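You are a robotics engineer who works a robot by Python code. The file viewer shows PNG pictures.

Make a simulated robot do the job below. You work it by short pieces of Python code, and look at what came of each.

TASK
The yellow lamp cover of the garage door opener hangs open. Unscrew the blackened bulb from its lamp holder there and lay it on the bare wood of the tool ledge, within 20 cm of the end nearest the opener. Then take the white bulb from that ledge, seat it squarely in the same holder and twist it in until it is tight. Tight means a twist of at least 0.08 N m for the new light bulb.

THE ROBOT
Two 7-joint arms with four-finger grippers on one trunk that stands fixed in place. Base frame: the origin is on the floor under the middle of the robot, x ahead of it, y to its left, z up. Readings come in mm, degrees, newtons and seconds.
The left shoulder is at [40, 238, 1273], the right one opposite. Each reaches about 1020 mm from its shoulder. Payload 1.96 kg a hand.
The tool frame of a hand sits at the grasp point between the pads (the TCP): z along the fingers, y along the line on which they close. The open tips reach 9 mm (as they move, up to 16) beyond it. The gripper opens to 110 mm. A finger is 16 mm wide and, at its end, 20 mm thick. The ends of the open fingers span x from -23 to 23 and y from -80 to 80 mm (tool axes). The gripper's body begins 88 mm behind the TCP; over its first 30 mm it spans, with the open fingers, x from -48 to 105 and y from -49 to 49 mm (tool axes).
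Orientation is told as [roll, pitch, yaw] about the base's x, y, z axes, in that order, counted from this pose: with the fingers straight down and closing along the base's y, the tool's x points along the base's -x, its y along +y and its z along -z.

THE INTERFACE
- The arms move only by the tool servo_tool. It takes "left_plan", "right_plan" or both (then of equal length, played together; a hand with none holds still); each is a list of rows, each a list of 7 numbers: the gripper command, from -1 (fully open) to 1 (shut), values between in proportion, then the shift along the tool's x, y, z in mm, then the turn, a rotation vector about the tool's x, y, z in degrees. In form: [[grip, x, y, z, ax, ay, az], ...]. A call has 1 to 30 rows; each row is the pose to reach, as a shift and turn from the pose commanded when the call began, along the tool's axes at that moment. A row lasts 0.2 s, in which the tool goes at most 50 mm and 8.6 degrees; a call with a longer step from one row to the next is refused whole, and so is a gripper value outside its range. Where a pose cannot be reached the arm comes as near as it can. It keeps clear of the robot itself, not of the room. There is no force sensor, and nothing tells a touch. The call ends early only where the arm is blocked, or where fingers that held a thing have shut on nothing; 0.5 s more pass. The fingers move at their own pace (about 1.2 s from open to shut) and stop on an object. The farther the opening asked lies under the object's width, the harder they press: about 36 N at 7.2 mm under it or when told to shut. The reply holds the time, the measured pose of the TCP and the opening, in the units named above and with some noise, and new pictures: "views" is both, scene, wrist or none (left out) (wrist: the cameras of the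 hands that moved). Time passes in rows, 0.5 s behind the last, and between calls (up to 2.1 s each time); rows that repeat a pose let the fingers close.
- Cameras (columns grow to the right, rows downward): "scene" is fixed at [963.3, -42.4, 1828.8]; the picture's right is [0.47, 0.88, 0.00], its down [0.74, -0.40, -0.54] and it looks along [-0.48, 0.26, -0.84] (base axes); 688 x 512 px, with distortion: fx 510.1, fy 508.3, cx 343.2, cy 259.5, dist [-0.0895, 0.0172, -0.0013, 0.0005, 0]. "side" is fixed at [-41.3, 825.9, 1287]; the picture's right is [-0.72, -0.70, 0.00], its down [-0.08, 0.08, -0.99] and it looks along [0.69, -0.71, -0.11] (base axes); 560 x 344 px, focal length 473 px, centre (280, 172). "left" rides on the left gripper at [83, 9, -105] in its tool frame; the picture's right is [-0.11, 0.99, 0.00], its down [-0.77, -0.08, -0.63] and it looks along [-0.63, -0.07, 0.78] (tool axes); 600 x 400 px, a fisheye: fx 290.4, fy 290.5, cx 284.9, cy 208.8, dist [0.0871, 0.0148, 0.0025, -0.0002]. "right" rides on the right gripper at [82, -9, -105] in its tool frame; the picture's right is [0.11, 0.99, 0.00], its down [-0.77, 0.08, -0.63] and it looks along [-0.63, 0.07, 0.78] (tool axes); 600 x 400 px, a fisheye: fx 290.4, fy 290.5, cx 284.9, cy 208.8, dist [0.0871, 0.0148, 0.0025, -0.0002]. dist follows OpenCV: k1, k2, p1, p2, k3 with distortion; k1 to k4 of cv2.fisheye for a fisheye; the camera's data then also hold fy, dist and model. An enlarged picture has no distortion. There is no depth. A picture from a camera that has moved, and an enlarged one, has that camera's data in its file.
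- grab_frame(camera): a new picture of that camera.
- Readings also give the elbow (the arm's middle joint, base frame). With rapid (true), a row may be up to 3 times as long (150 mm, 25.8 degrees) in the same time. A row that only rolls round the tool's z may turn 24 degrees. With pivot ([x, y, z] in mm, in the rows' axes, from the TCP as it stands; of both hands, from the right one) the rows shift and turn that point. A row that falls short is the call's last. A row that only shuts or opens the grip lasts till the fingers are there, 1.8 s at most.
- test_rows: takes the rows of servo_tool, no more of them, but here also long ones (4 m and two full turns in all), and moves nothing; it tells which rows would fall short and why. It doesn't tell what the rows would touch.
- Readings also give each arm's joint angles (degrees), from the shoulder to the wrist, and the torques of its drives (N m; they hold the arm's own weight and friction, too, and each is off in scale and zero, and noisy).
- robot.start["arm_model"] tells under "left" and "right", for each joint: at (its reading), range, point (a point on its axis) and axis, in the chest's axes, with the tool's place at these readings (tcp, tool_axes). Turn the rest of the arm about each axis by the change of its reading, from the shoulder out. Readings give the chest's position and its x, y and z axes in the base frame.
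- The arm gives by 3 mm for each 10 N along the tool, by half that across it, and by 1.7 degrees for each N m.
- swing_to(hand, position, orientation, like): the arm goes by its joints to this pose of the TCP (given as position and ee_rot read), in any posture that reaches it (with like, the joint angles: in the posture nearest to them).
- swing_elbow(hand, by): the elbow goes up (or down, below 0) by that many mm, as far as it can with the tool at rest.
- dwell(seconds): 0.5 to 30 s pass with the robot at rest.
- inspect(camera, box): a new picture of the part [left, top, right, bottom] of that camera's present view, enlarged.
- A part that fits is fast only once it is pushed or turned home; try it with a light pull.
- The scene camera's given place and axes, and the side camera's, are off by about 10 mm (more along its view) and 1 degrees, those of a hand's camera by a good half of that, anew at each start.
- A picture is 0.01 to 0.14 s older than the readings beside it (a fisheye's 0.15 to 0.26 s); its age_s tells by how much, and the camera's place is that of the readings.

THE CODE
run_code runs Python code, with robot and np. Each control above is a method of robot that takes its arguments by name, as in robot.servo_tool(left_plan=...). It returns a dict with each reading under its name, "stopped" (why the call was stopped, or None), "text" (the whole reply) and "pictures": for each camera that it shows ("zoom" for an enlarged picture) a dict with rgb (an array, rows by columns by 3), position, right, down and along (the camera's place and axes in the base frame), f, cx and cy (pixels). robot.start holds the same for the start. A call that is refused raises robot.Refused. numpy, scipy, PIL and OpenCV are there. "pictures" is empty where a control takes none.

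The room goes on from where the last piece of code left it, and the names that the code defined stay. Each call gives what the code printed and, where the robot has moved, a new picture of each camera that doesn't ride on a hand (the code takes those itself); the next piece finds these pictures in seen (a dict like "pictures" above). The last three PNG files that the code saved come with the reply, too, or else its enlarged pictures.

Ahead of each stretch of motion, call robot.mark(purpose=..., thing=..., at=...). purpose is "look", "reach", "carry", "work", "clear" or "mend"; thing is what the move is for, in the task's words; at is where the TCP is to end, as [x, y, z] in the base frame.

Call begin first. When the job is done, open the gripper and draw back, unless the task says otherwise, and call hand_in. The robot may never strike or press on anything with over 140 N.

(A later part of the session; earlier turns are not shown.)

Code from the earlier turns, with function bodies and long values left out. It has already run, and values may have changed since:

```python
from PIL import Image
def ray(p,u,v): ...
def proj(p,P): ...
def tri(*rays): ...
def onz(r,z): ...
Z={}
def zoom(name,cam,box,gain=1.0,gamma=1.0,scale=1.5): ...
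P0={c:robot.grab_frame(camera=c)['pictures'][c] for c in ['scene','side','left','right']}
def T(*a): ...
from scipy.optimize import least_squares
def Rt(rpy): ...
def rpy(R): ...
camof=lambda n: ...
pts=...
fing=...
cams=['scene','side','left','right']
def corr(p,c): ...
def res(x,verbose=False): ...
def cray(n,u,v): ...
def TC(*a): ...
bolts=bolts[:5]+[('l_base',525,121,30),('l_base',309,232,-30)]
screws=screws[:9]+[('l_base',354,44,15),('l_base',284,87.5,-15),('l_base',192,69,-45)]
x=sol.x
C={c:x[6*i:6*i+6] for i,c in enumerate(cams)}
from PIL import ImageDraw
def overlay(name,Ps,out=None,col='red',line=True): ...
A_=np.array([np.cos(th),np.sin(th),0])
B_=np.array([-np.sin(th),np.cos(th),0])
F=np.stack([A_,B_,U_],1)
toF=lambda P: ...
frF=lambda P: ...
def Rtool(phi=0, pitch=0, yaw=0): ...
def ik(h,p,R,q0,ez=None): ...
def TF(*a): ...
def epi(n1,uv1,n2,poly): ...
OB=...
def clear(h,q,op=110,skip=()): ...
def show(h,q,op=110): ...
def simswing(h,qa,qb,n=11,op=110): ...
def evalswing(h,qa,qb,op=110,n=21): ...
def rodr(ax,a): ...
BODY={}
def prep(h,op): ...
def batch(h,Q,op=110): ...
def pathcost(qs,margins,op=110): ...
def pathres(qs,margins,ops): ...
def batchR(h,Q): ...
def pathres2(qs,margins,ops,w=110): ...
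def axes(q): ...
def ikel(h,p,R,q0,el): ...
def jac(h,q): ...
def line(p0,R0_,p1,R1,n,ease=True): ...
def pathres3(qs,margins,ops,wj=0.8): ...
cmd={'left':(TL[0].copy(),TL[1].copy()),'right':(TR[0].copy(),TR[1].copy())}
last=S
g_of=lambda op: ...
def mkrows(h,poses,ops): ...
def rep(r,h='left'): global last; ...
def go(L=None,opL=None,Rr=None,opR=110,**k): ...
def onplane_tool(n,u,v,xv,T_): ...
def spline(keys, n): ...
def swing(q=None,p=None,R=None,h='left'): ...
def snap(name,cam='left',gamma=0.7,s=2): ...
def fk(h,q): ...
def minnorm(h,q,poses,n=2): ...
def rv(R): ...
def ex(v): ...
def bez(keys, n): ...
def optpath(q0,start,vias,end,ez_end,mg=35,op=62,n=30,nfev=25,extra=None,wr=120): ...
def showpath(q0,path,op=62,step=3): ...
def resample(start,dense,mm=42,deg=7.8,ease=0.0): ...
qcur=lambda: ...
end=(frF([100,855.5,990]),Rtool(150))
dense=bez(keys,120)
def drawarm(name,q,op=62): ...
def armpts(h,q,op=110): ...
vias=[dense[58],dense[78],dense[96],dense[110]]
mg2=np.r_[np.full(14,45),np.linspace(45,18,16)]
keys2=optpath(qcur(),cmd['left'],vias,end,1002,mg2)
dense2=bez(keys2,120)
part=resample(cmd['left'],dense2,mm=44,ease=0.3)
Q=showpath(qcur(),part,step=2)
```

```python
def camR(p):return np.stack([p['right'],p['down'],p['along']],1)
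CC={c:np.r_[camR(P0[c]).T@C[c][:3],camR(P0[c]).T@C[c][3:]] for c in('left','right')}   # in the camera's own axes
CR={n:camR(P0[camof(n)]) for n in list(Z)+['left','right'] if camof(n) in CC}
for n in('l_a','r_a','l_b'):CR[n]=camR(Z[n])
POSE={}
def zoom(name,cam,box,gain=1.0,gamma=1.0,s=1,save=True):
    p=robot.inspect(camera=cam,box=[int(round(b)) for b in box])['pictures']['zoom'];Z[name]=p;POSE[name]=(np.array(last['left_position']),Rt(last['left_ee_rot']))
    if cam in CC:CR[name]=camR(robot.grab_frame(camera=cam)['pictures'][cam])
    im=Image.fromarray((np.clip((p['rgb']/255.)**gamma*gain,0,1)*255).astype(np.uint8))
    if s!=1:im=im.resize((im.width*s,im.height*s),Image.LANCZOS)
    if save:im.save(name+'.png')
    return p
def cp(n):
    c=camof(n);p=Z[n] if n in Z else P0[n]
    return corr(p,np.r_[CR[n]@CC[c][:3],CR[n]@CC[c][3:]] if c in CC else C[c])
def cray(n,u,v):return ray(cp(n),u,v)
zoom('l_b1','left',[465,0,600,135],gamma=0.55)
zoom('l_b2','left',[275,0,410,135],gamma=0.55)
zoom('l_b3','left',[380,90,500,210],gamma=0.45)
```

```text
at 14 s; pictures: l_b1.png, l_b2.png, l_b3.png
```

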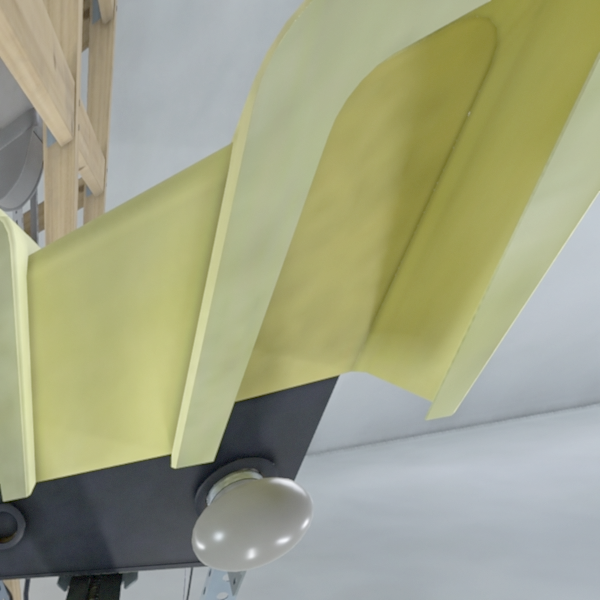

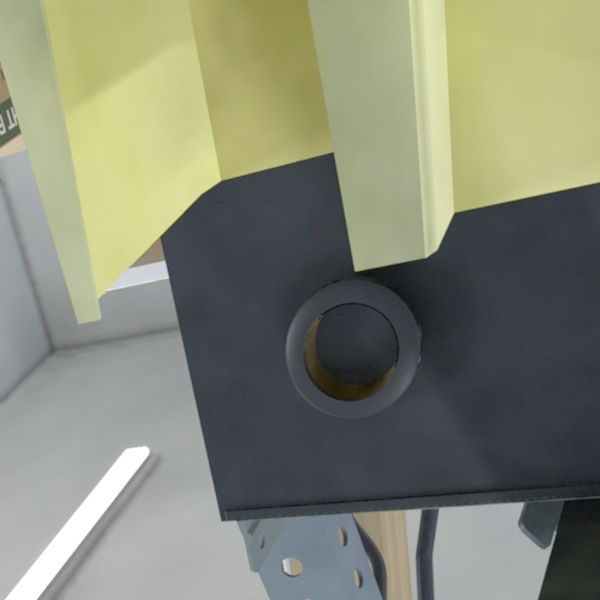

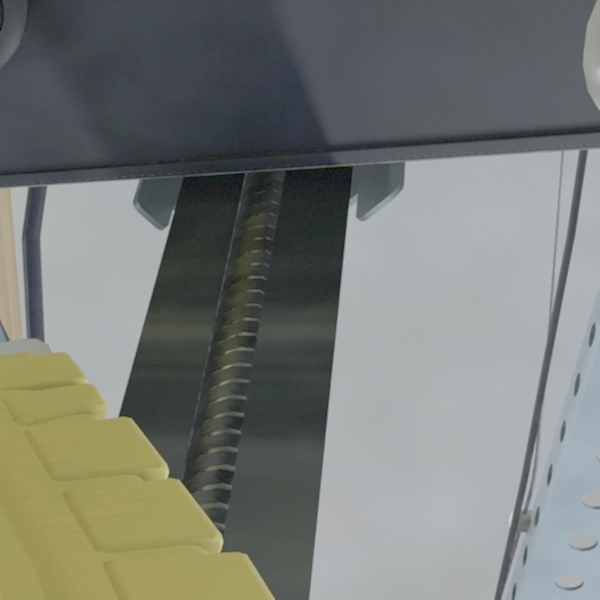

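```python
def cone(n,uvs):
    D=np.array([cray(n,u,v)[1] for u,v in uvs]);w=np.linalg.lstsq(D,np.ones(len(D)),rcond=None)[0];ca=1/np.linalg.norm(w)
    return cray(n,0,0)[0],w*ca,np.sqrt(1-ca*ca)
def onF(n,u,v,k,val):
    o,d=cray(n,u,v);o=toF(o);d=toF(d);return (o+d*(val-o[k])/d[k]).round(1)
c1=cone('l_b1',[(192,535),(200,560),(232,571),(270,562),(303,534),(312,505),(300,485)])
c2=cone('sc_bulb',[(352.5,258),(368,224),(406,209.5),(445,226),(461,264)])
P,e=tri(c1[:2],c2[:2]);print('bulb',toF(P),e,[np.linalg.norm(P-c[0])*c[2] for c in(c1,c2)])
print('holder2',TF(('l_b2',352,352),('sd_op2',359.5,144),('l_cover',82,409)))
print('holder2 inner',onF('l_b2',304,352,0,214.6),onF('l_b2',399,352,0,214.6),onF('l_b2',352,303,0,214.6),onF('l_b2',352,401,0,214.6))
print('cov2',TF(('l_b2',428,257),('l_cover',279,268),('sd_op2',258,278)))
print('cov1',TF(('l_b2',80,324),('l_cover',120,183),('sd_op2',401,279)))
for u,v in[(171,468),(215,461),(426,419),(454,415)]:print('far flange',onF('l_b1',u,v,0,131))
for u,v in[(356,271),(428,257),(80,324),(101,320)]:print('near flange',onF('l_b2',u,v,0,131))
for z in(1050,1054):print('rail',[onF('l_b3',u,v,2,z) for u,v in[(182,180),(120,410),(351,170),(309,595)]])
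part2=part[14:];Q=showpath(qcur(),part2,step=1)
```

```text
bulb [160.203 857.853 991.007] [1.4, 1.4] [np.float64(23.235134368504937), np.float64(23.390580228107495)]
holder2 (array([219.1, 705.2, 992.7]), [1.2, 1.6, 1.1])
holder2 inner [214.6 693.7 988.9] [214.6 721.  993.2] [214.6 709.3 977.8] [ 214.6  706.  1005.4]
cov2 (array([134.6, 746.6, 945.5]), [1.7, 1.7, 1.1])
cov1 (array([135.7, 667.3, 945.1]), [1.0, 0.8, 0.4])
far flange [131.  816.5 944.9]
far flange [131.  832.7 945.6]
far flange [131.  891.1 945.6]
far flange [131.  897.4 946.1]
near flange [131.  735.2 944.6]
near flange [131.  749.1 944.7]
near flange [131. 671. 944.]
near flange [131.  676.7 944.1]
rail [array([ 225.5,  763.1, 1050. ]), array([ 122.1,  762.8, 1050. ]), array([ 224.2,  803.6, 1050. ]), array([  69.8,  803.1, 1050. ])]
rail [array([ 232.9,  762.3, 1054. ]), array([ 127. ,  761.9, 1054. ]), array([ 231.5,  803.7, 1054. ]), array([  73.5,  803.2, 1054. ])]
[ 21.  53. -12.  55. -70. 112.  28.] tcp [ 11. 759. 970.] z [ 0.9 -0.4  0. ] x [ 0.2  0.2 -1. ] el [-303.  532. 1033.] [(27, 'body', 'rail'), (30, 'fore2', 'rail')]
[ 25.  51. -11.  52. -71. 107.  28.] tcp [ 35. 787. 972.] z [ 0.9 -0.3  0. ] x [ 0.1  0.3 -0.9] el [-282.  540. 1032.] [(24, 'fore2', 'rail'), (28, 'body', 'rail')]
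[ 27.  49. -10.  52. -72. 100.  29.] tcp [ 56. 810. 977.] z [ 1.  -0.3  0. ] x [ 0.1  0.4 -0.9] el [-267.  544. 1029.] [(21, 'fore2', 'rail'), (28, 'body', 'rail')]
[ 28.  48.  -7.  53. -71.  93.  32.] tcp [ 74. 829. 981.] z [ 1.  -0.2  0. ] x [ 0.1  0.5 -0.9] el [-258.  543. 1023.] [(20, 'fore2', 'rail'), (29, 'body', 'rail')]
[ 27.  46.  -5.  56. -71.  85.  36.] tcp [ 88. 844. 986.] z [ 1.  -0.1  0. ] x [ 0.   0.5 -0.9] el [-253.  539. 1015.] [(21, 'fore2', 'rail'), (30, 'body', 'rail')]
[ 26.  45.  -3.  59. -71.  78.  40.] tcp [100. 855. 990.] z [ 1. -0. -0.] x [ 0.   0.5 -0.9] el [-250.  533. 1007.] [(16, 'fing', 'cover'), (20, 'fore2', 'rail')]
len 133.0 minclear 16.0
at 14 s; pictures: none, as the robot has not moved
```

```python
go(part2,62);print('pred',Q[-1])
snap('l_c');CR['l_c']=camR(Z['l_c'])
zoom('l_c1','left',[190,20,400,230],gamma=0.6)
zoom('sc_c','scene',[470,220,585,330],gamma=0.7)
```

```text
left t 15.5 stop None tcp [ 99.7 854.1 990.8] err [-0.3 -1.4  0.8] rot [0.1  0.05 0.01] op 62.7
   q [ 26.   45.1  -2.2  59.1 -71.9  77.6  39.9] el [-250.  531. 1008.] tq [20.02, 23.31, 7.45, 6.99, 1.45, 0.07, -0.05]
pred [ 26.069  45.204  -2.553  58.774 -71.429  77.506  39.568]
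at 15 s; pictures: scene, side, l_c.png, l_c1.png, sc_c.png
```

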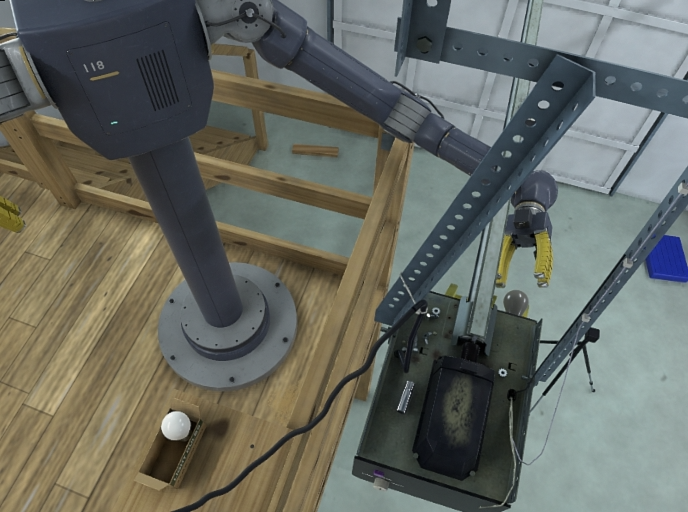

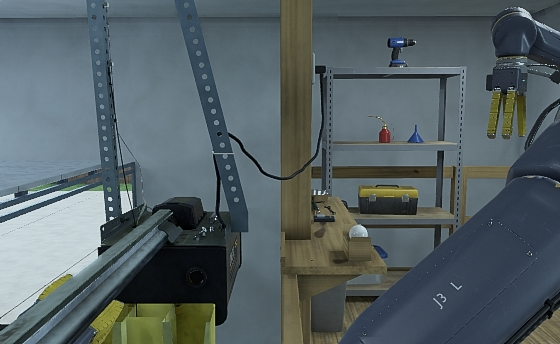

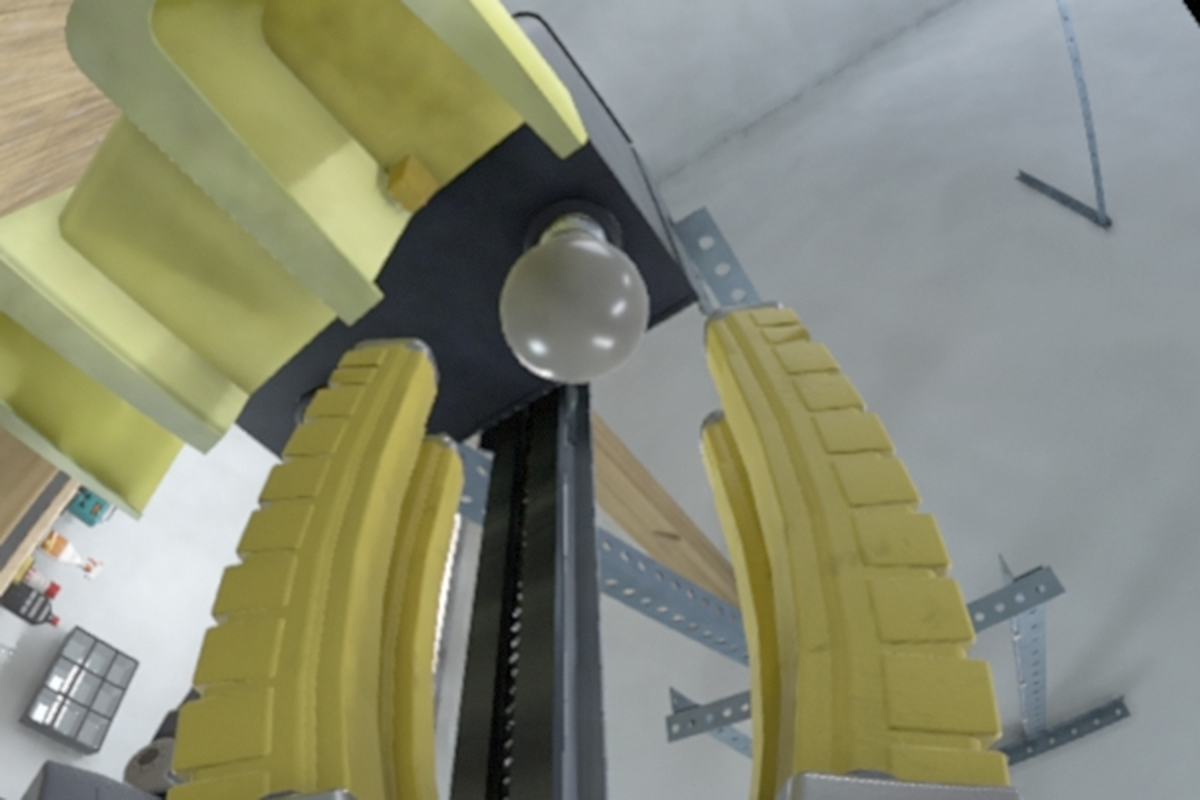

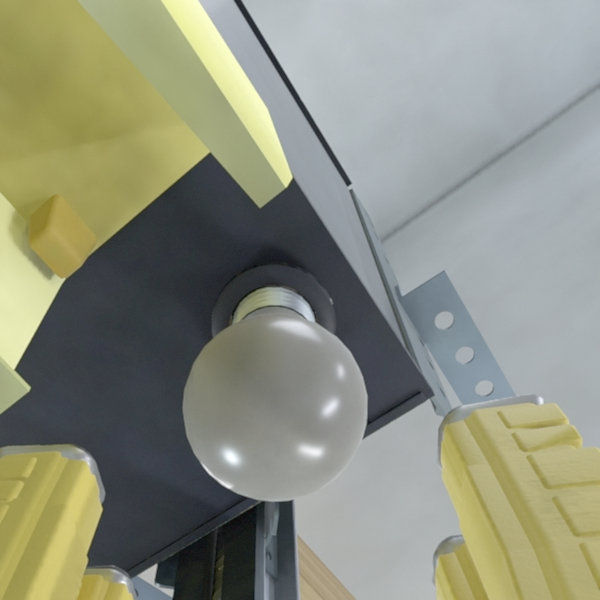

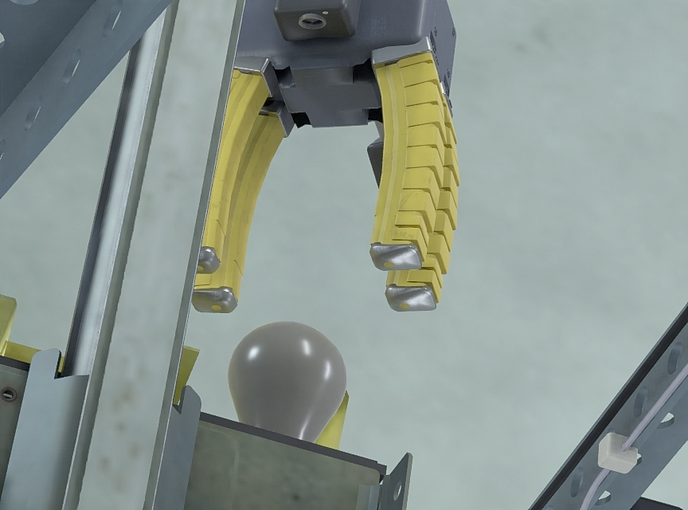

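```python
zoom('l_c2','left',[140,115,240,215],gamma=0.7)
zoom('l_c3','left',[320,110,420,210],gamma=0.7)
zoom('l_c4','left',[235,95,340,200],gamma=0.5)
```

```text
at 15 s; pictures: l_c2.png, l_c3.png, l_c4.png
```

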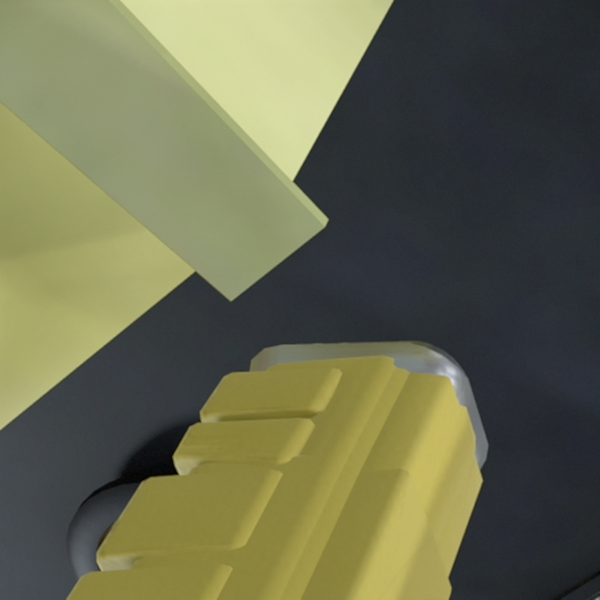

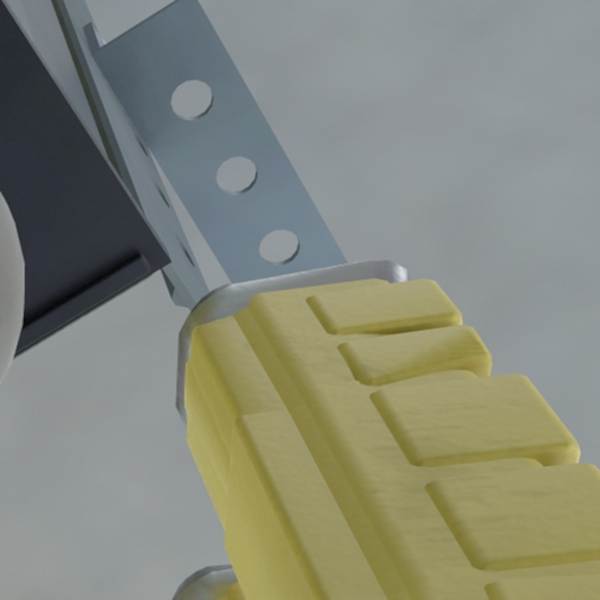

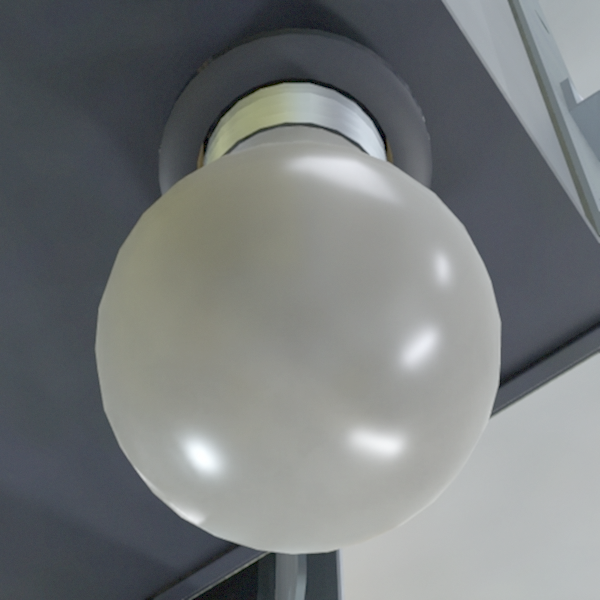

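```python
zoom('l_c5','left',[50,180,150,280],gamma=0.7)
zoom('sc_c2','scene',[480,262,560,322],gamma=0.7)
zoom('r_c','right',[495,210,600,330],gamma=0.7)
```

```text
at 15 s; pictures: l_c5.png, sc_c2.png, r_c.png
```

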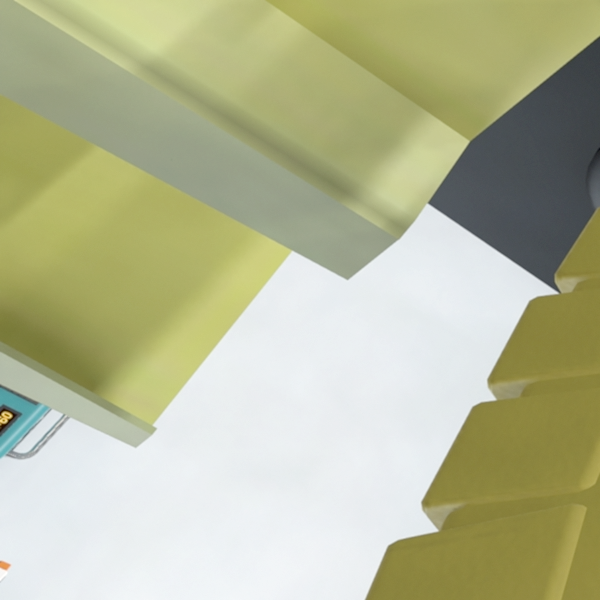

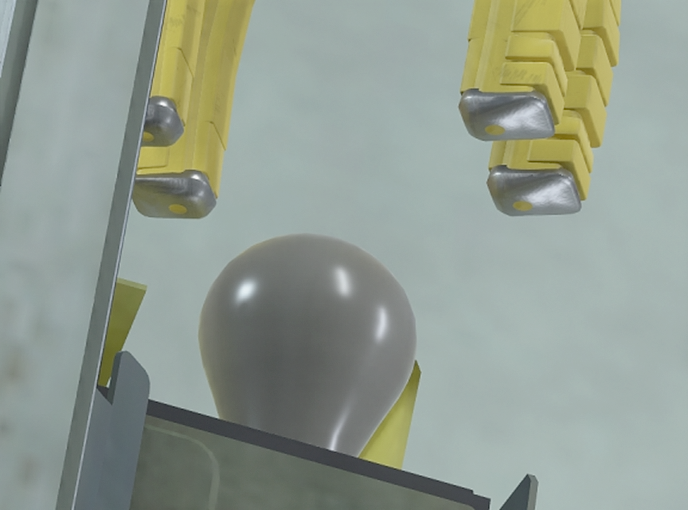

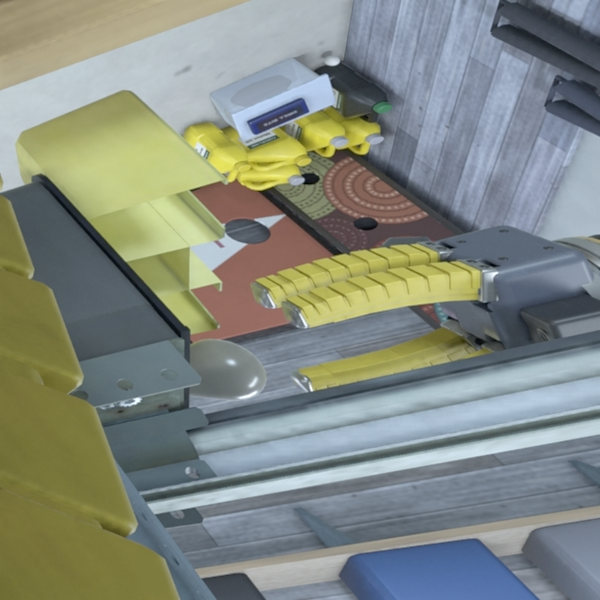

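```python
pts2={k:list(v) for k,v in pts.items()}
pts2['F1']=[('l_b1',175,467),('l_c2',231,300)]
pts2['F2']=[('l_b1',215,461),('l_c2',326,225),('sc_c2',147,286)]
pts2['F3']=[('l_b1',427,419),('l_c1',260,207)]
pts2['N2']=[('l_b2',356,271),('l_c5',348,279),('l_cover',255,256),('sd_op2',283,278)]
pts2['cov2']+=[('l_b2',425,258),('l_c5',400,239)]
pts2['cov1']+=[('l_b2',80,324),('l_c5',137,447)]
pts2['facefar']+=[('l_c3',170,263)]
pts2['facenear']=[('l_b2',222,521),('sd_top',477,258)]
pts2['holder2']+=[('l_b2',352,352)]
names2=list(pts2)
outl=[('l_b1',[(192,535),(200,560),(232,571),(270,562),(303,534),(312,505)]),('l_c4',[(95.5,348),(104,410),(150,489),(235,544),(297,554),(360,546),(418,512),(488,420),(501,350)]),('sc_c2',[(199,330),(208,293),(245,252),(307,234),(370,254),(404,292),(416,338)])]
Tc=POSE['sc_c2']
dots=[(144,136,-1,-1),(178,209,1,-1),(494,130,-1,1),(522,206,1,1)]
sym=[((339,370),(308,297)),((281,472),(371,394)),((313,421),(339,345)),((147,478),(525,376)),((232,567),(427,485))]
pose_id=lambda n:None if camof(n)!='left' else 1 if n in('l_b1','l_b2','l_b3') else 2 if n in('l_c1','l_c2','l_c3','l_c4','l_c5') else 0
_RC={}
def rawray(n,u,v):
    if (n,u,v) not in _RC:_RC[n,u,v]=ray(Z[n],u,v)
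    return _RC[n,u,v]
def res2(x,verbose=False):
    Cx={c:x[6*i:6*i+6] for i,c in enumerate(cams)};e=x[24:33];pe=x[33:51].reshape(3,6);bl=x[51:55];dt=x[55:57];sy_=x[57:72].reshape(5,3);Xx=x[72:].reshape(-1,3);r=[]
    def cr(n,u,v,usepe=True):
        o,d=rawray(n,u,v);c=Cx[camof(n)]
        if camof(n) in CC:c=np.r_[CR[n]@c[:3],CR[n]@c[3:]]
        if usepe and pose_id(n) is not None:c=c+pe[pose_id(n)]
        return o+c[:3],ex(np.radians(c[3:]))@d
    def ob(n,u,v,P,s,tag,usepe=True):
        o,d=cr(n,u,v,usepe);w=np.cross(P-o,d)
        if s is None:s=0.15+np.linalg.norm(P-o)*0.0007
        r.extend(w/s)
        if verbose and np.linalg.norm(w)>2*s:print(tag,n,round(np.linalg.norm(w),1))
    for k,P in zip(names2,Xx):
        for n,u,v in pts2[k]:ob(n,u,v,P,None,k)
    for n,u,v,Tt,sx,sy in fing:ob(n,u,v,Tt[0]+Tt[1]@np.array([sx*e[0],sy*e[1],e[2]]),1.5,'f')
    for n,u,v,a in bolts:a=np.radians(a+e[5]);ob(n,u,v,np.array([e[3]*np.cos(a),e[3]*np.sin(a),e[4]]),1.5,'b')
    for n,u,v,a in screws:a=np.radians(a+e[8]);ob(n,u,v,np.array([e[6]*np.cos(a),e[6]*np.sin(a),e[7]]),1.5,'s')
    for n,uvs in outl:
        for u,v in uvs:
            o,d=cr(n,u,v);w=np.linalg.norm(np.cross(bl[:3]-o,d))-bl[3];r.append(w/0.3)
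            if verbose and abs(w)>.5:print('outl',n,w)
    for u,v,sx,sy in dots:ob('sc_c2',u,v,Tc[0]+pe[2][:3]+Tc[1]@np.array([sx*15,sy*dt[0],dt[1]]),0.5,'dot')
    for (a,b),P in zip(sym,sy_):
        ob('l_c2',*a,Tc[0]+Tc[1]@(P*[1,-1,1]),0.4,'sym',False);ob('l_c3',*b,Tc[0]+Tc[1]@P,0.4,'sym',False);r.append((P[0]-22.8)/0.7)
    for c in cams:
        s=1 if c in('scene','side') else .55
        r.extend(Cx[c][:3]/(8*s));r.extend(Cx[c][3:]/(0.8*s))
    r.extend((pe/[.5,.5,.5,.1,.1,.1]).ravel())
    r.extend([(e[0]-15)/1,(e[1]-70)/3,(e[2]-2)/3,(dt[0]-39)/1,(dt[1]-14.5)/1.5])
    return np.array(r)
x0=np.r_[C['scene'],C['side'],CC['left'],CC['right'],x[24:33],np.zeros(18),frF([162,856,992]),23.5,39,14,np.tile([23,42,0],5),np.ravel([TC(*pts2[k])[0] for k in names2])]
sol2=least_squares(res2,x0,loss='soft_l1',max_nfev=30);x2=sol2.x;res2(x2,True)
print(x2[:24].reshape(4,6),x2[24:33],x2[33:51].reshape(3,6),x2[55:57],x2[57:72].reshape(5,3),sep='\n')
print('bulb',toF(x2[51:54]),x2[54]);cov=np.linalg.pinv(sol2.jac.T@sol2.jac);print(np.sqrt(np.diag(F.T@cov[51:54,51:54]@F)))
X2=dict(zip(names2,x2[72:].reshape(-1,3)))
for k in X2:print(k,toF(X2[k]))
```

```text
lcorner sc_ledge 1.7
[[-1.081 12.5    7.303  0.695 -0.641  0.458]
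 [ 1.815 -0.733 -2.936  0.33   0.044  0.309]
 [-0.687 -3.666 -0.955  0.348  0.175  0.301]
 [ 1.313 -1.999 11.931 -0.044 -0.582 -0.408]]
[ 14.832  71.895   5.069 245.206  46.24   13.132 143.575 134.844  14.961]
[[ 0.034 -0.113  0.165  0.005  0.026 -0.063]
 [-2.041 -0.295 -0.227 -0.01   0.053 -0.237]
 [ 1.095  0.262  0.163 -0.008 -0.036  0.079]]
[39.255 15.211]
[[ 22.847  41.054   8.366]
 [ 22.852  41.875  -6.283]
 [ 22.786  41.399   0.831]
 [ 22.787  52.936  -5.482]
 [ 22.811  42.269 -17.711]]
bulb [161.791 855.193 991.96 ] 23.21984761398172
[0.956 0.869 0.801]
white [569.67  349.348 981.061]
nail [550.063 470.2   919.489]
lcorner [500.015 290.689 917.8  ]
h1 [ 248.691  881.746 1075.327]
h2 [ 272.855  881.559 1074.256]
h3 [ 297.606  881.351 1072.972]
starfar [ 339.514  838.2   1056.095]
facefar [ 223.189  884.085 1047.275]
holder2 [214.891 704.433 991.434]
cov1 [132.242 667.424 944.862]
cov2 [131.035 745.334 944.911]
cov3 [217.19  672.013 941.656]
cov4 [215.779 815.099 942.519]
rail1 [ 308.869  768.126 1099.341]
rail2 [ 307.745  790.494 1099.713]
post [750.744 460.874 919.276]
F1 [130.518 814.126 944.851]
F2 [129.237 828.327 944.893]
F3 [129.189 885.835 944.923]
N2 [131.127 732.239 944.867]
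facenear [ 223.843  648.668 1046.269]
at 15 s; pictures: none, as the robot has not moved
```

```python
C['scene'],C['side']=x2[:6],x2[6:12];CC['left'],CC['right']=x2[12:18],x2[18:24]
OB['cover']=([128,665,840],[222,894,945.5]);OB['rail']=([-2500,757,1047],[310,802,1101]);OB['railing']=([-310,508,810],[500,550,898]);OB['ledge']=([500,290,897],[1400,550,920]);OB['carton']=([528,320,919],[672,379,986])
HB,HZ=855.2,991.7
pg=frF([162.5,HB,HZ])
robot.mark(purpose='reach',thing='blackened bulb',at=pg.tolist())
path=line(*cmd['left'],pg,Rtool(152),6)
path=[(frF([toF(p)[0],HB,min(HZ,990+i+1)]),R) for i,(p,R) in enumerate(path)]
showpath(qcur(),path,op=57,step=6)
r=go(path,57)
zoom('l_d1','left',[190,90,400,290],gamma=0.6)
zoom('sc_d','scene',[480,262,560,322],gamma=0.7)
```

```text
[ 31.  41.  -6.  58. -74.  74.  44.] tcp [162. 855. 992.] z [1. 0. 0.] x [ 0.   0.5 -0.9] el [-207.  541. 1003.] [(1, 'fing', 'cover'), (16, 'fore2', 'rail')]
len 55.0 minclear 1.0
left t 17.0 stop None tcp [163.1 855.1 990.7] err [ 0.6 -0.1 -1. ] rot [ 0.2  -0.14 -0.24] op 57.6
   q [ 31.5  41.   -6.2  57.3 -73.7  73.8  43.6] el [-207.  542. 1006.] tq [22.58, 20.44, 6.85, 7.55, 1.48, -0.04, -0.02]
at 17 s; pictures: scene, side, l_d1.png, sc_d.png
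```

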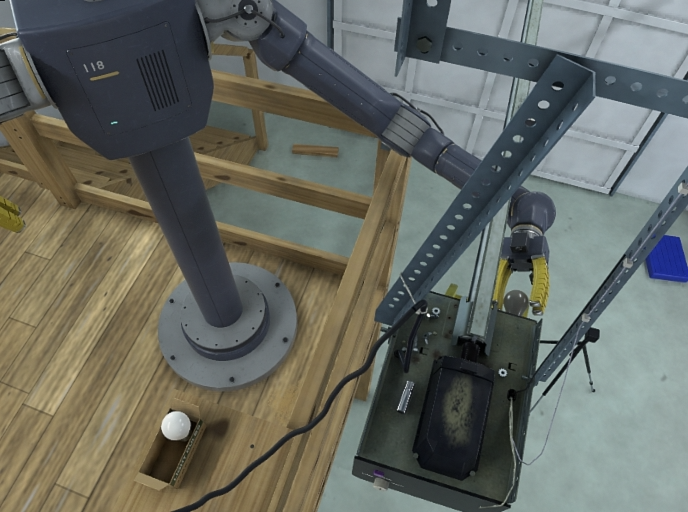

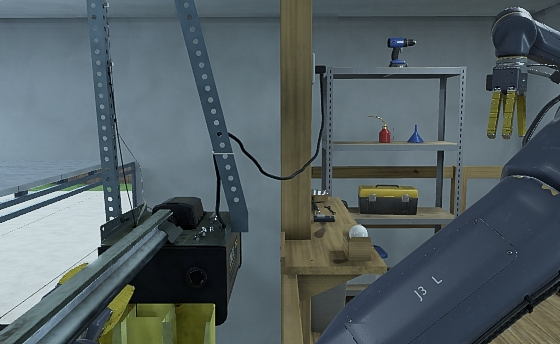

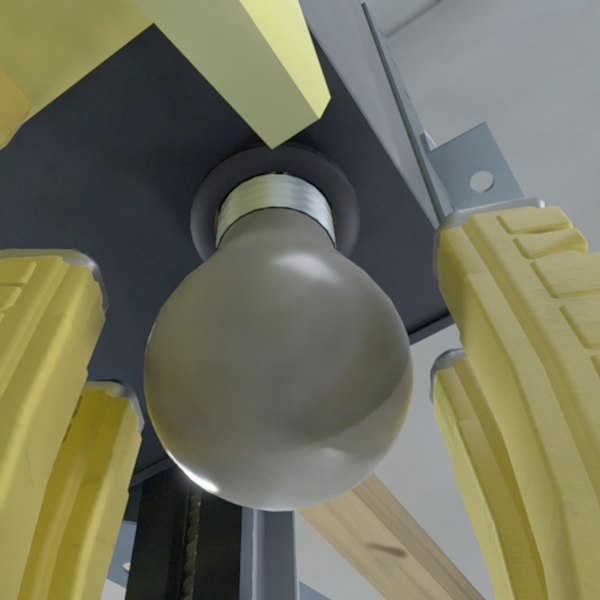

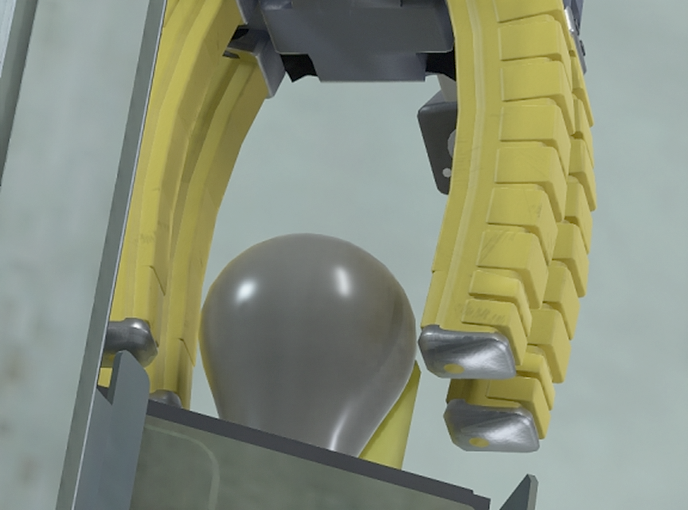

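```python
from scipy.ndimage import map_coordinates,gaussian_filter
RB=23.25
def edges(n,uv0,nrm,w):
    im=gaussian_filter(np.sqrt(Z[n]['rgb'].astype(float)/255),(1,1,0));s=np.arange(-w,w+.01,.25);out=[];st=[]
    for a,d in zip(uv0,nrm):
        tn=np.array([-d[1],d[0]]);prof=0
        for k in(-1.5,0,1.5):
            pp=a+s[:,None]*d+k*tn;prof=prof+np.stack([map_coordinates(im[...,c],[pp[:,1],pp[:,0]],order=1,mode='nearest') for c in range(3)],1)
        g=np.linalg.norm(gaussian_filter(prof,(2,0),order=(1,0)),axis=1);i=g.argmax();out.append(a+s[i]*d);st.append(g[i])
    return np.array(out),np.array(st)
def fitsphere(n,P,axis,span=110,w=10,fixz=None,r=None,draw=False):
    # axis: from the globe's centre toward its base; the outline away from the base is used
    p=cp(n);r=r or RB
    for it in range(2):
        v=P-p['position'];D=np.linalg.norm(v);v=v/D;e1=-(axis-v*(axis@v));e1/=np.linalg.norm(e1);e2=np.cross(v,e1);an=np.radians(np.linspace(-span,span,61))
        uv=proj(p,P+(np.outer(np.cos(an),e1)+np.outer(np.sin(an),e2))*r/np.sqrt(1-(r/D)**2));c=proj(p,P)[0];nr=uv-c;nr/=np.linalg.norm(nr,axis=1)[:,None]
        E,st=edges(n,uv,nr,w if it==0 else 3);Dd=np.array([ray(p,*a)[1] for a in E])
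        f=lambda x:np.r_[np.linalg.norm(np.cross(x-p['position'],Dd),axis=1)-r,0 if fixz is None else 0.05*(x[2]-fixz)]
        s=least_squares(f,P,loss='cauchy',f_scale=0.15);P=s.x
    if draw:
        im=Image.open(n+'.png');d=ImageDraw.Draw(im)
        for a in E:d.ellipse([a[0]-1,a[1]-1,a[0]+1,a[1]+1],outline='red')
        im.save(n+'.png')
    return P,float(np.mean(np.abs(s.fun)<.25))
def totool(n,P):return POSE[n][1].T@(P-POSE[n][0])
P,g=fitsphere('l_d1',frF([161.8,HB,HZ]),A_,draw=True);print(toF(P),g,'tool',totool('l_d1',P))
P,g=fitsphere('l_c4',frF([161.8,HB,HZ]),A_);print(toF(P),g)
for n in('sc_d','sc_c2'):
    P,g=fitsphere(n,frF([161.8,HB,HZ]),A_,span=85,fixz=HZ,draw=n=='sc_d');print(toF(P),g)
```

```text
[164.112 855.531 991.216] 0.9838709677419355 tool [-0.251  0.618  1.023]
[160.987 854.251 991.322] 0.9193548387096774
[162.083 854.956 992.683] 0.967741935483871
[162.284 854.914 992.674] 0.9838709677419355
at 17 s; pictures: l_d1.png, sc_d.png
```

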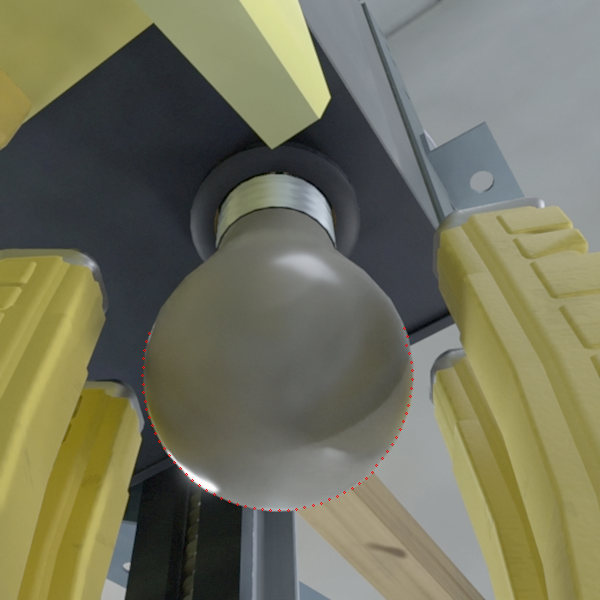

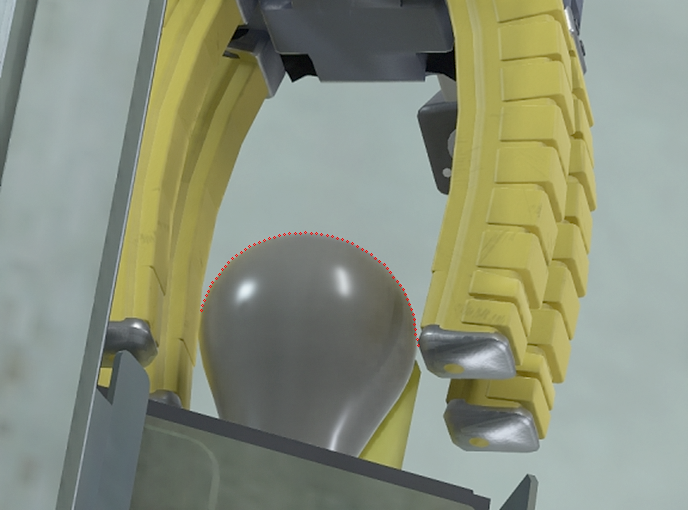

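```python
def hp(a,phi):return (frF([a,HB,HZ]),Rtool(phi))
MEAS=[]
def meas(tag,guess=None,save=True,r=None):
    n1,n2,n3='l_m'+tag,'sc_m'+tag,'l_n'+tag
    zoom(n1,'left',[190,90,400,290],gamma=0.6,save=False);zoom(n2,'scene',[480,262,560,322],gamma=0.7,save=False);zoom(n3,'left',[240,120,335,215],gamma=0.6,save=False)
    g0=POSE[n1][0] if guess is None else frF([guess,HB,HZ])
    P,g=fitsphere(n1,g0,A_,w=14,r=r);P2,g2=fitsphere(n2,g0,A_,span=70,fixz=HZ,w=14,r=r)
    o=cp(n2)['position'];P2=o+(P2-o)*(HZ-o[2])/(P2[2]-o[2])
    print('   bulb in tool',totool(n1,P).round(2),round(g,2),'world(hand)',toF(P).round(1),'world(scene)',toF(P2).round(2),round(g2,2))
    MEAS.append((tag,totool(n1,P),toF(P2)))
    if save:
        f=lambda n,gm:(255*(Z[n]['rgb']/255.)**gm).astype(np.uint8)
        Image.fromarray(np.hstack([f(n1,.6),f(n3,.55),np.pad(f(n2,.7),((45,45),(0,0),(0,0)))])).save('m.png')
    return toF(P2)
meas('0',162,save=False)
robot.mark(purpose='work',thing='blackened bulb',at=frF([161.5,HB,HZ]).tolist())
path=[cmd['left']]*2+[hp(162.5-0.8*k/7,152+8*k) for k in range(1,8)]
Q=showpath(qcur(),path,op=50,step=9)
r=go(path,40);meas('1',161.5)
```

```text
bulb in tool [-0.15  0.62  0.97] 0.98 world(hand) [164.1 855.6 991.1] world(scene) [161.48 855.16 991.7 ] 1.0
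[ 31.  43. -10.  58. -69.  71.  99.] tcp [162. 855. 992.] z [1. 0. 0.] x [ 0.  -0.5 -0.9] el [-216.  545. 1011.] [(1, 'fing', 'cover'), (14, 'fore2', 'rail')]
len 1.0 minclear 1.0
left t 19.7 stop None tcp [161.6 856.2 993.6] err [-0.1  1.   1.9] rot [ 0.1  -0.05 -0.09] op 41.4
   q [ 31.5  42.6  -9.2  57.7 -69.8  71.9  99.6] el [-214.  544. 1010.] tq [22.75, 19.74, 6.79, 6.52, 1.38, 0.11, -0.08]
   bulb in tool [ 3.53  0.2  -1.19] 0.87 world(hand) [160.4 854.7 990.4] world(scene) [161.41 855.4  991.7 ] 0.73
at 20 s; pictures: scene, side, m.png
```

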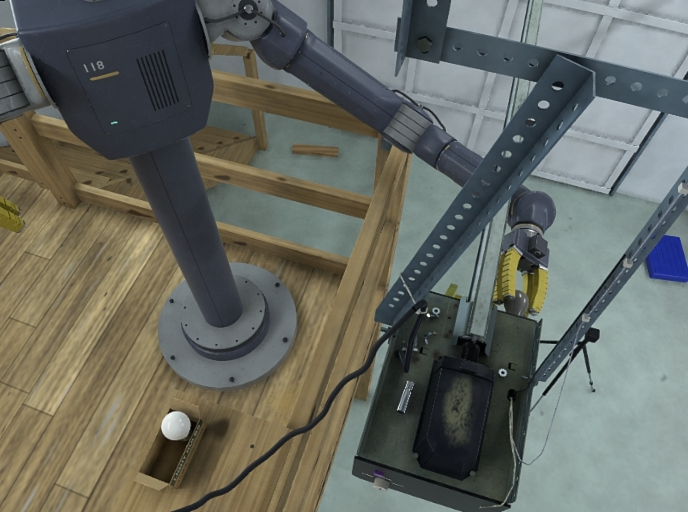

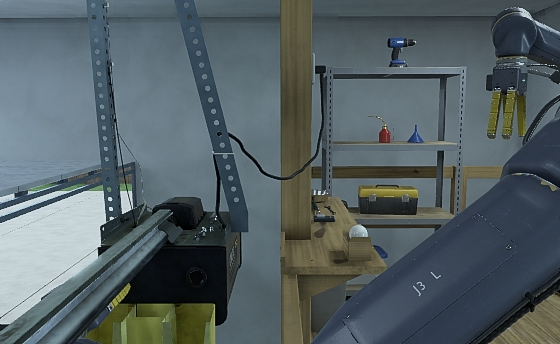

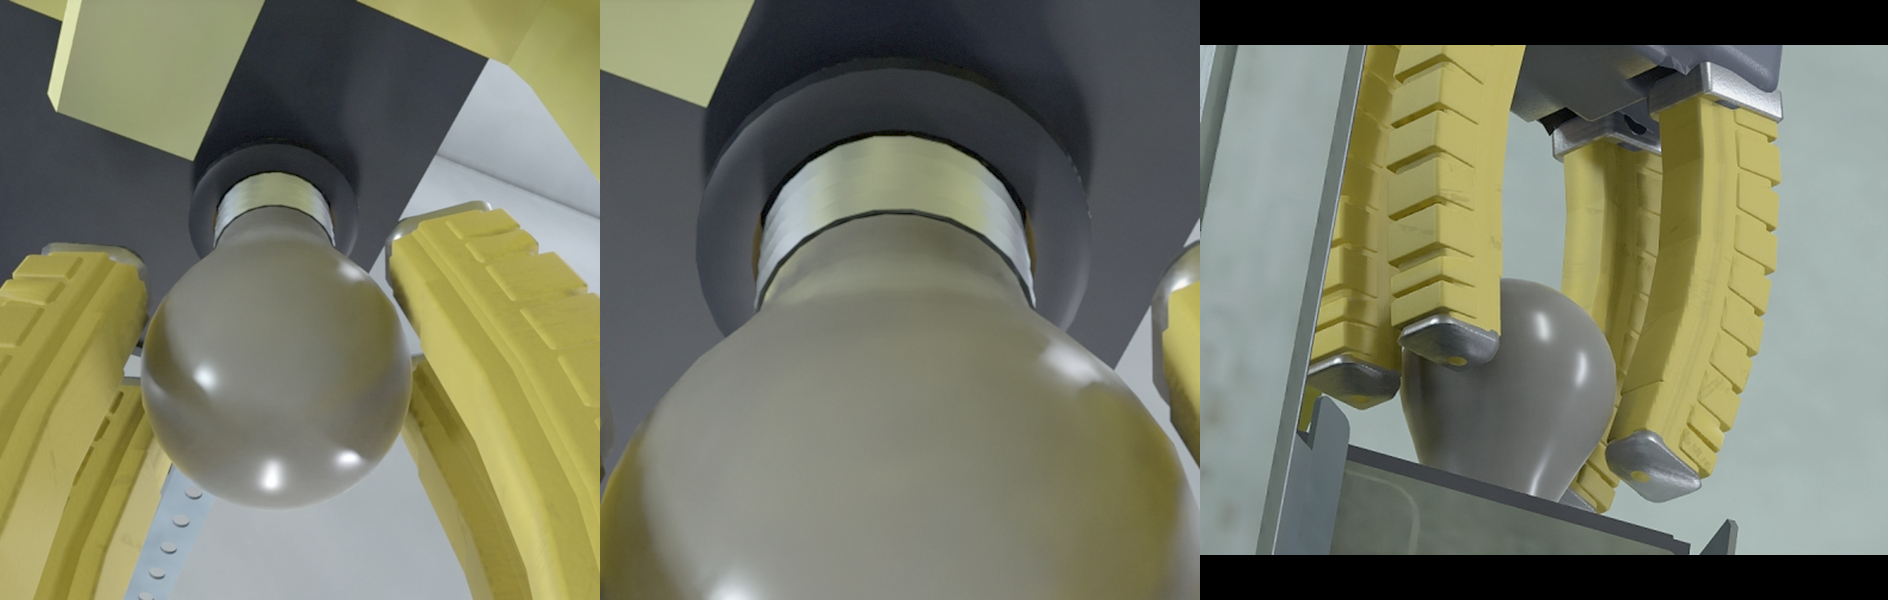

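```python
def circ(c,r,an,R):
    return c+r*(np.outer(np.cos(an),R[:,0])+np.outer(np.sin(an),R[:,1]))
def fitcirc(n,c,r,R,span,w,free,draw=None):
    p=cp(n);an=np.radians(np.linspace(-span,span,41));x=np.zeros(4)
    for it in range(2):
        cc=c+R@x[:3];uv=proj(p,circ(cc,r+x[3],an,R));nr=uv-proj(p,cc)[0];nr/=np.linalg.norm(nr,axis=1)[:,None]
        E,st=edges(n,uv,nr,w if it==0 else 3);D=np.array([ray(p,*a)[1] for a in E]);o=p['position']
        def f(y):
            xx=np.zeros(4);xx[free]=y;cc=c+R@xx[:3];H=o+D*(((cc-o)@R[:,2])/(D@R[:,2]))[:,None];return np.linalg.norm(H-cc,axis=1)-r-xx[3]
        s=least_squares(f,x[free],loss='cauchy',f_scale=0.1);x[free]=s.x
    if draw is not None:
        for a in E:draw.ellipse([a[0]-1,a[1]-1,a[0]+1,a[1]+1],outline='red')
    return c+R@x[:3],r+x[3],float(np.mean(np.abs(s.fun)<.15))
gi=lambda n,gm=.55:(255*(Z[n]['rgb']/255.)**gm).astype(np.uint8)
Image.fromarray(np.hstack([gi('l_n0'),gi('l_n1')])[:350]).resize((1800,525),Image.LANCZOS).save('a.png')
Image.fromarray(np.hstack([gi('sc_m0')[210:410,260:460],gi('sc_m1')[210:410,260:460]])).resize((1600,800),Image.LANCZOS).save('b.png')
def scfront(n,a0=162):
    # shift of the globe's front outline along the axis, seen by the scene camera
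    p=cp(n);P=frF([a0,HB,HZ]);v=P-p['position'];v/=np.linalg.norm(v);e1=-(A_-v*(A_@v));k=np.linalg.norm(e1);e1/=k;e2=np.cross(v,e1);e2*=np.sign(e2@B_)
    an=np.radians(np.linspace(-12,35,25));uv=proj(p,P+(np.outer(np.cos(an),e1)+np.outer(np.sin(an),e2))*RB);nr=uv-proj(p,P)[0];sc=np.linalg.norm(nr,axis=1);nr/=sc[:,None]
    E,st=edges(n,uv,nr,12);d=((E-uv)*nr).sum(1)/sc*RB/np.cos(an)/k;return round(a0-float(np.median(d)),2),round(float(np.median(np.abs(d-np.median(d)))),2)
for n in('sc_c2','sc_d','sc_m0','sc_m1'):print(n,scfront(n))
```

```text
sc_c2 (161.67, 0.06)
sc_d (161.4, 0.02)
sc_m0 (161.4, 0.04)
sc_m1 (161.4, 0.02)
at 20 s; pictures: a.png, b.png
```

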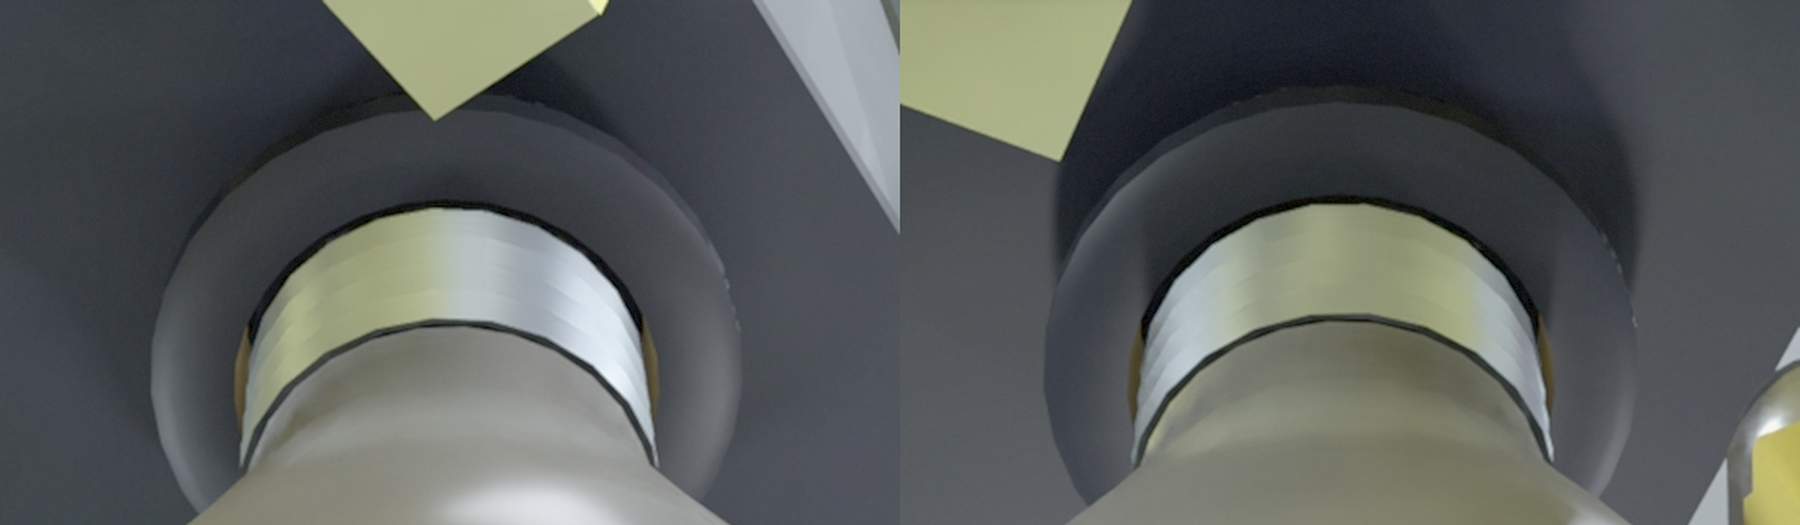

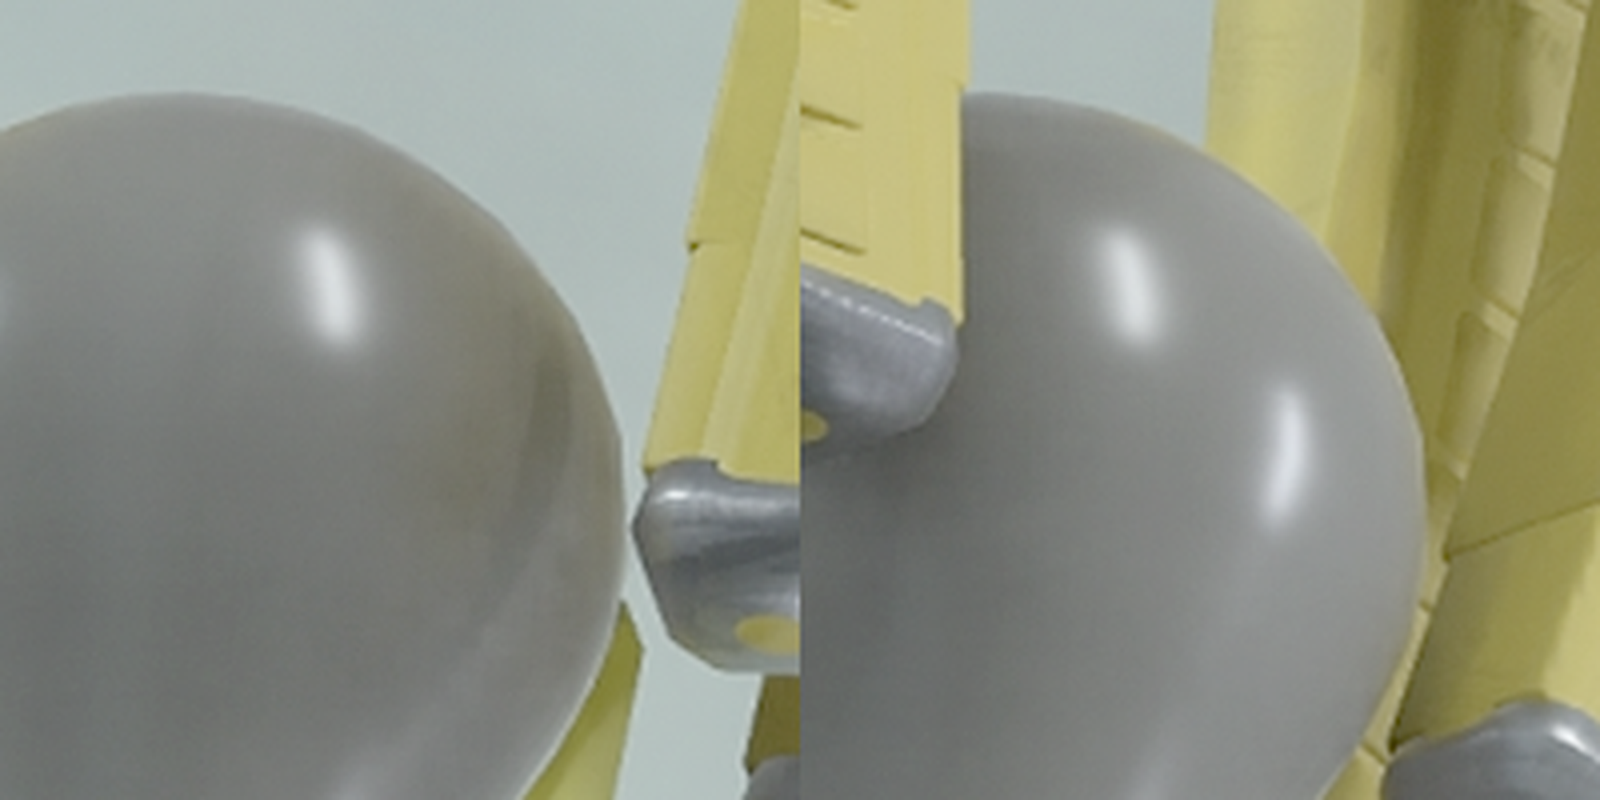

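```python
import matplotlib
```

```text
Traceback (most recent call last):
  File "code52", line 1, in <module>
    import matplotlib
ModuleNotFoundError: No module named 'matplotlib'
at 20 s; pictures: none, as the robot has not moved
```

```python
def collar(n,v0=215,dark=True):
    im=gaussian_filter(Z[n]['rgb'].astype(float).mean(2),0.8);us=np.arange(190,406);vs=[]
    for u in us:
        vc=v0+(1-np.sqrt(1-((u-298)/140)**2))*125;lo=int(vc-14);col=im[lo:lo+28,u];i=int(np.clip(col.argmin(),1,26));vs.append(lo+i+0.5*(col[i-1]-col[i+1])/(col[i-1]-2*col[i]+col[i+1]+1e-9))
    return us,np.array(vs)
can=Image.new('RGB',(1100,500),'white');d=ImageDraw.Draw(can)
for n,c in(('l_n0','blue'),('l_n1','red')):
    us,vs=collar(n);sl=gaussian_filter(vs,3,order=1);d.line([(float((u-188)*5),float(250-200*s)) for u,s in zip(us,sl)],fill=c,width=2)
can.save('a.png')
Image.fromarray(np.vstack([gi('l_n0')[120:320,140:460],gi('l_n1')[120:320,140:460]])).resize((1120,1400),Image.LANCZOS).save('b.png')
```

```text
at 20 s; pictures: a.png, b.png
```

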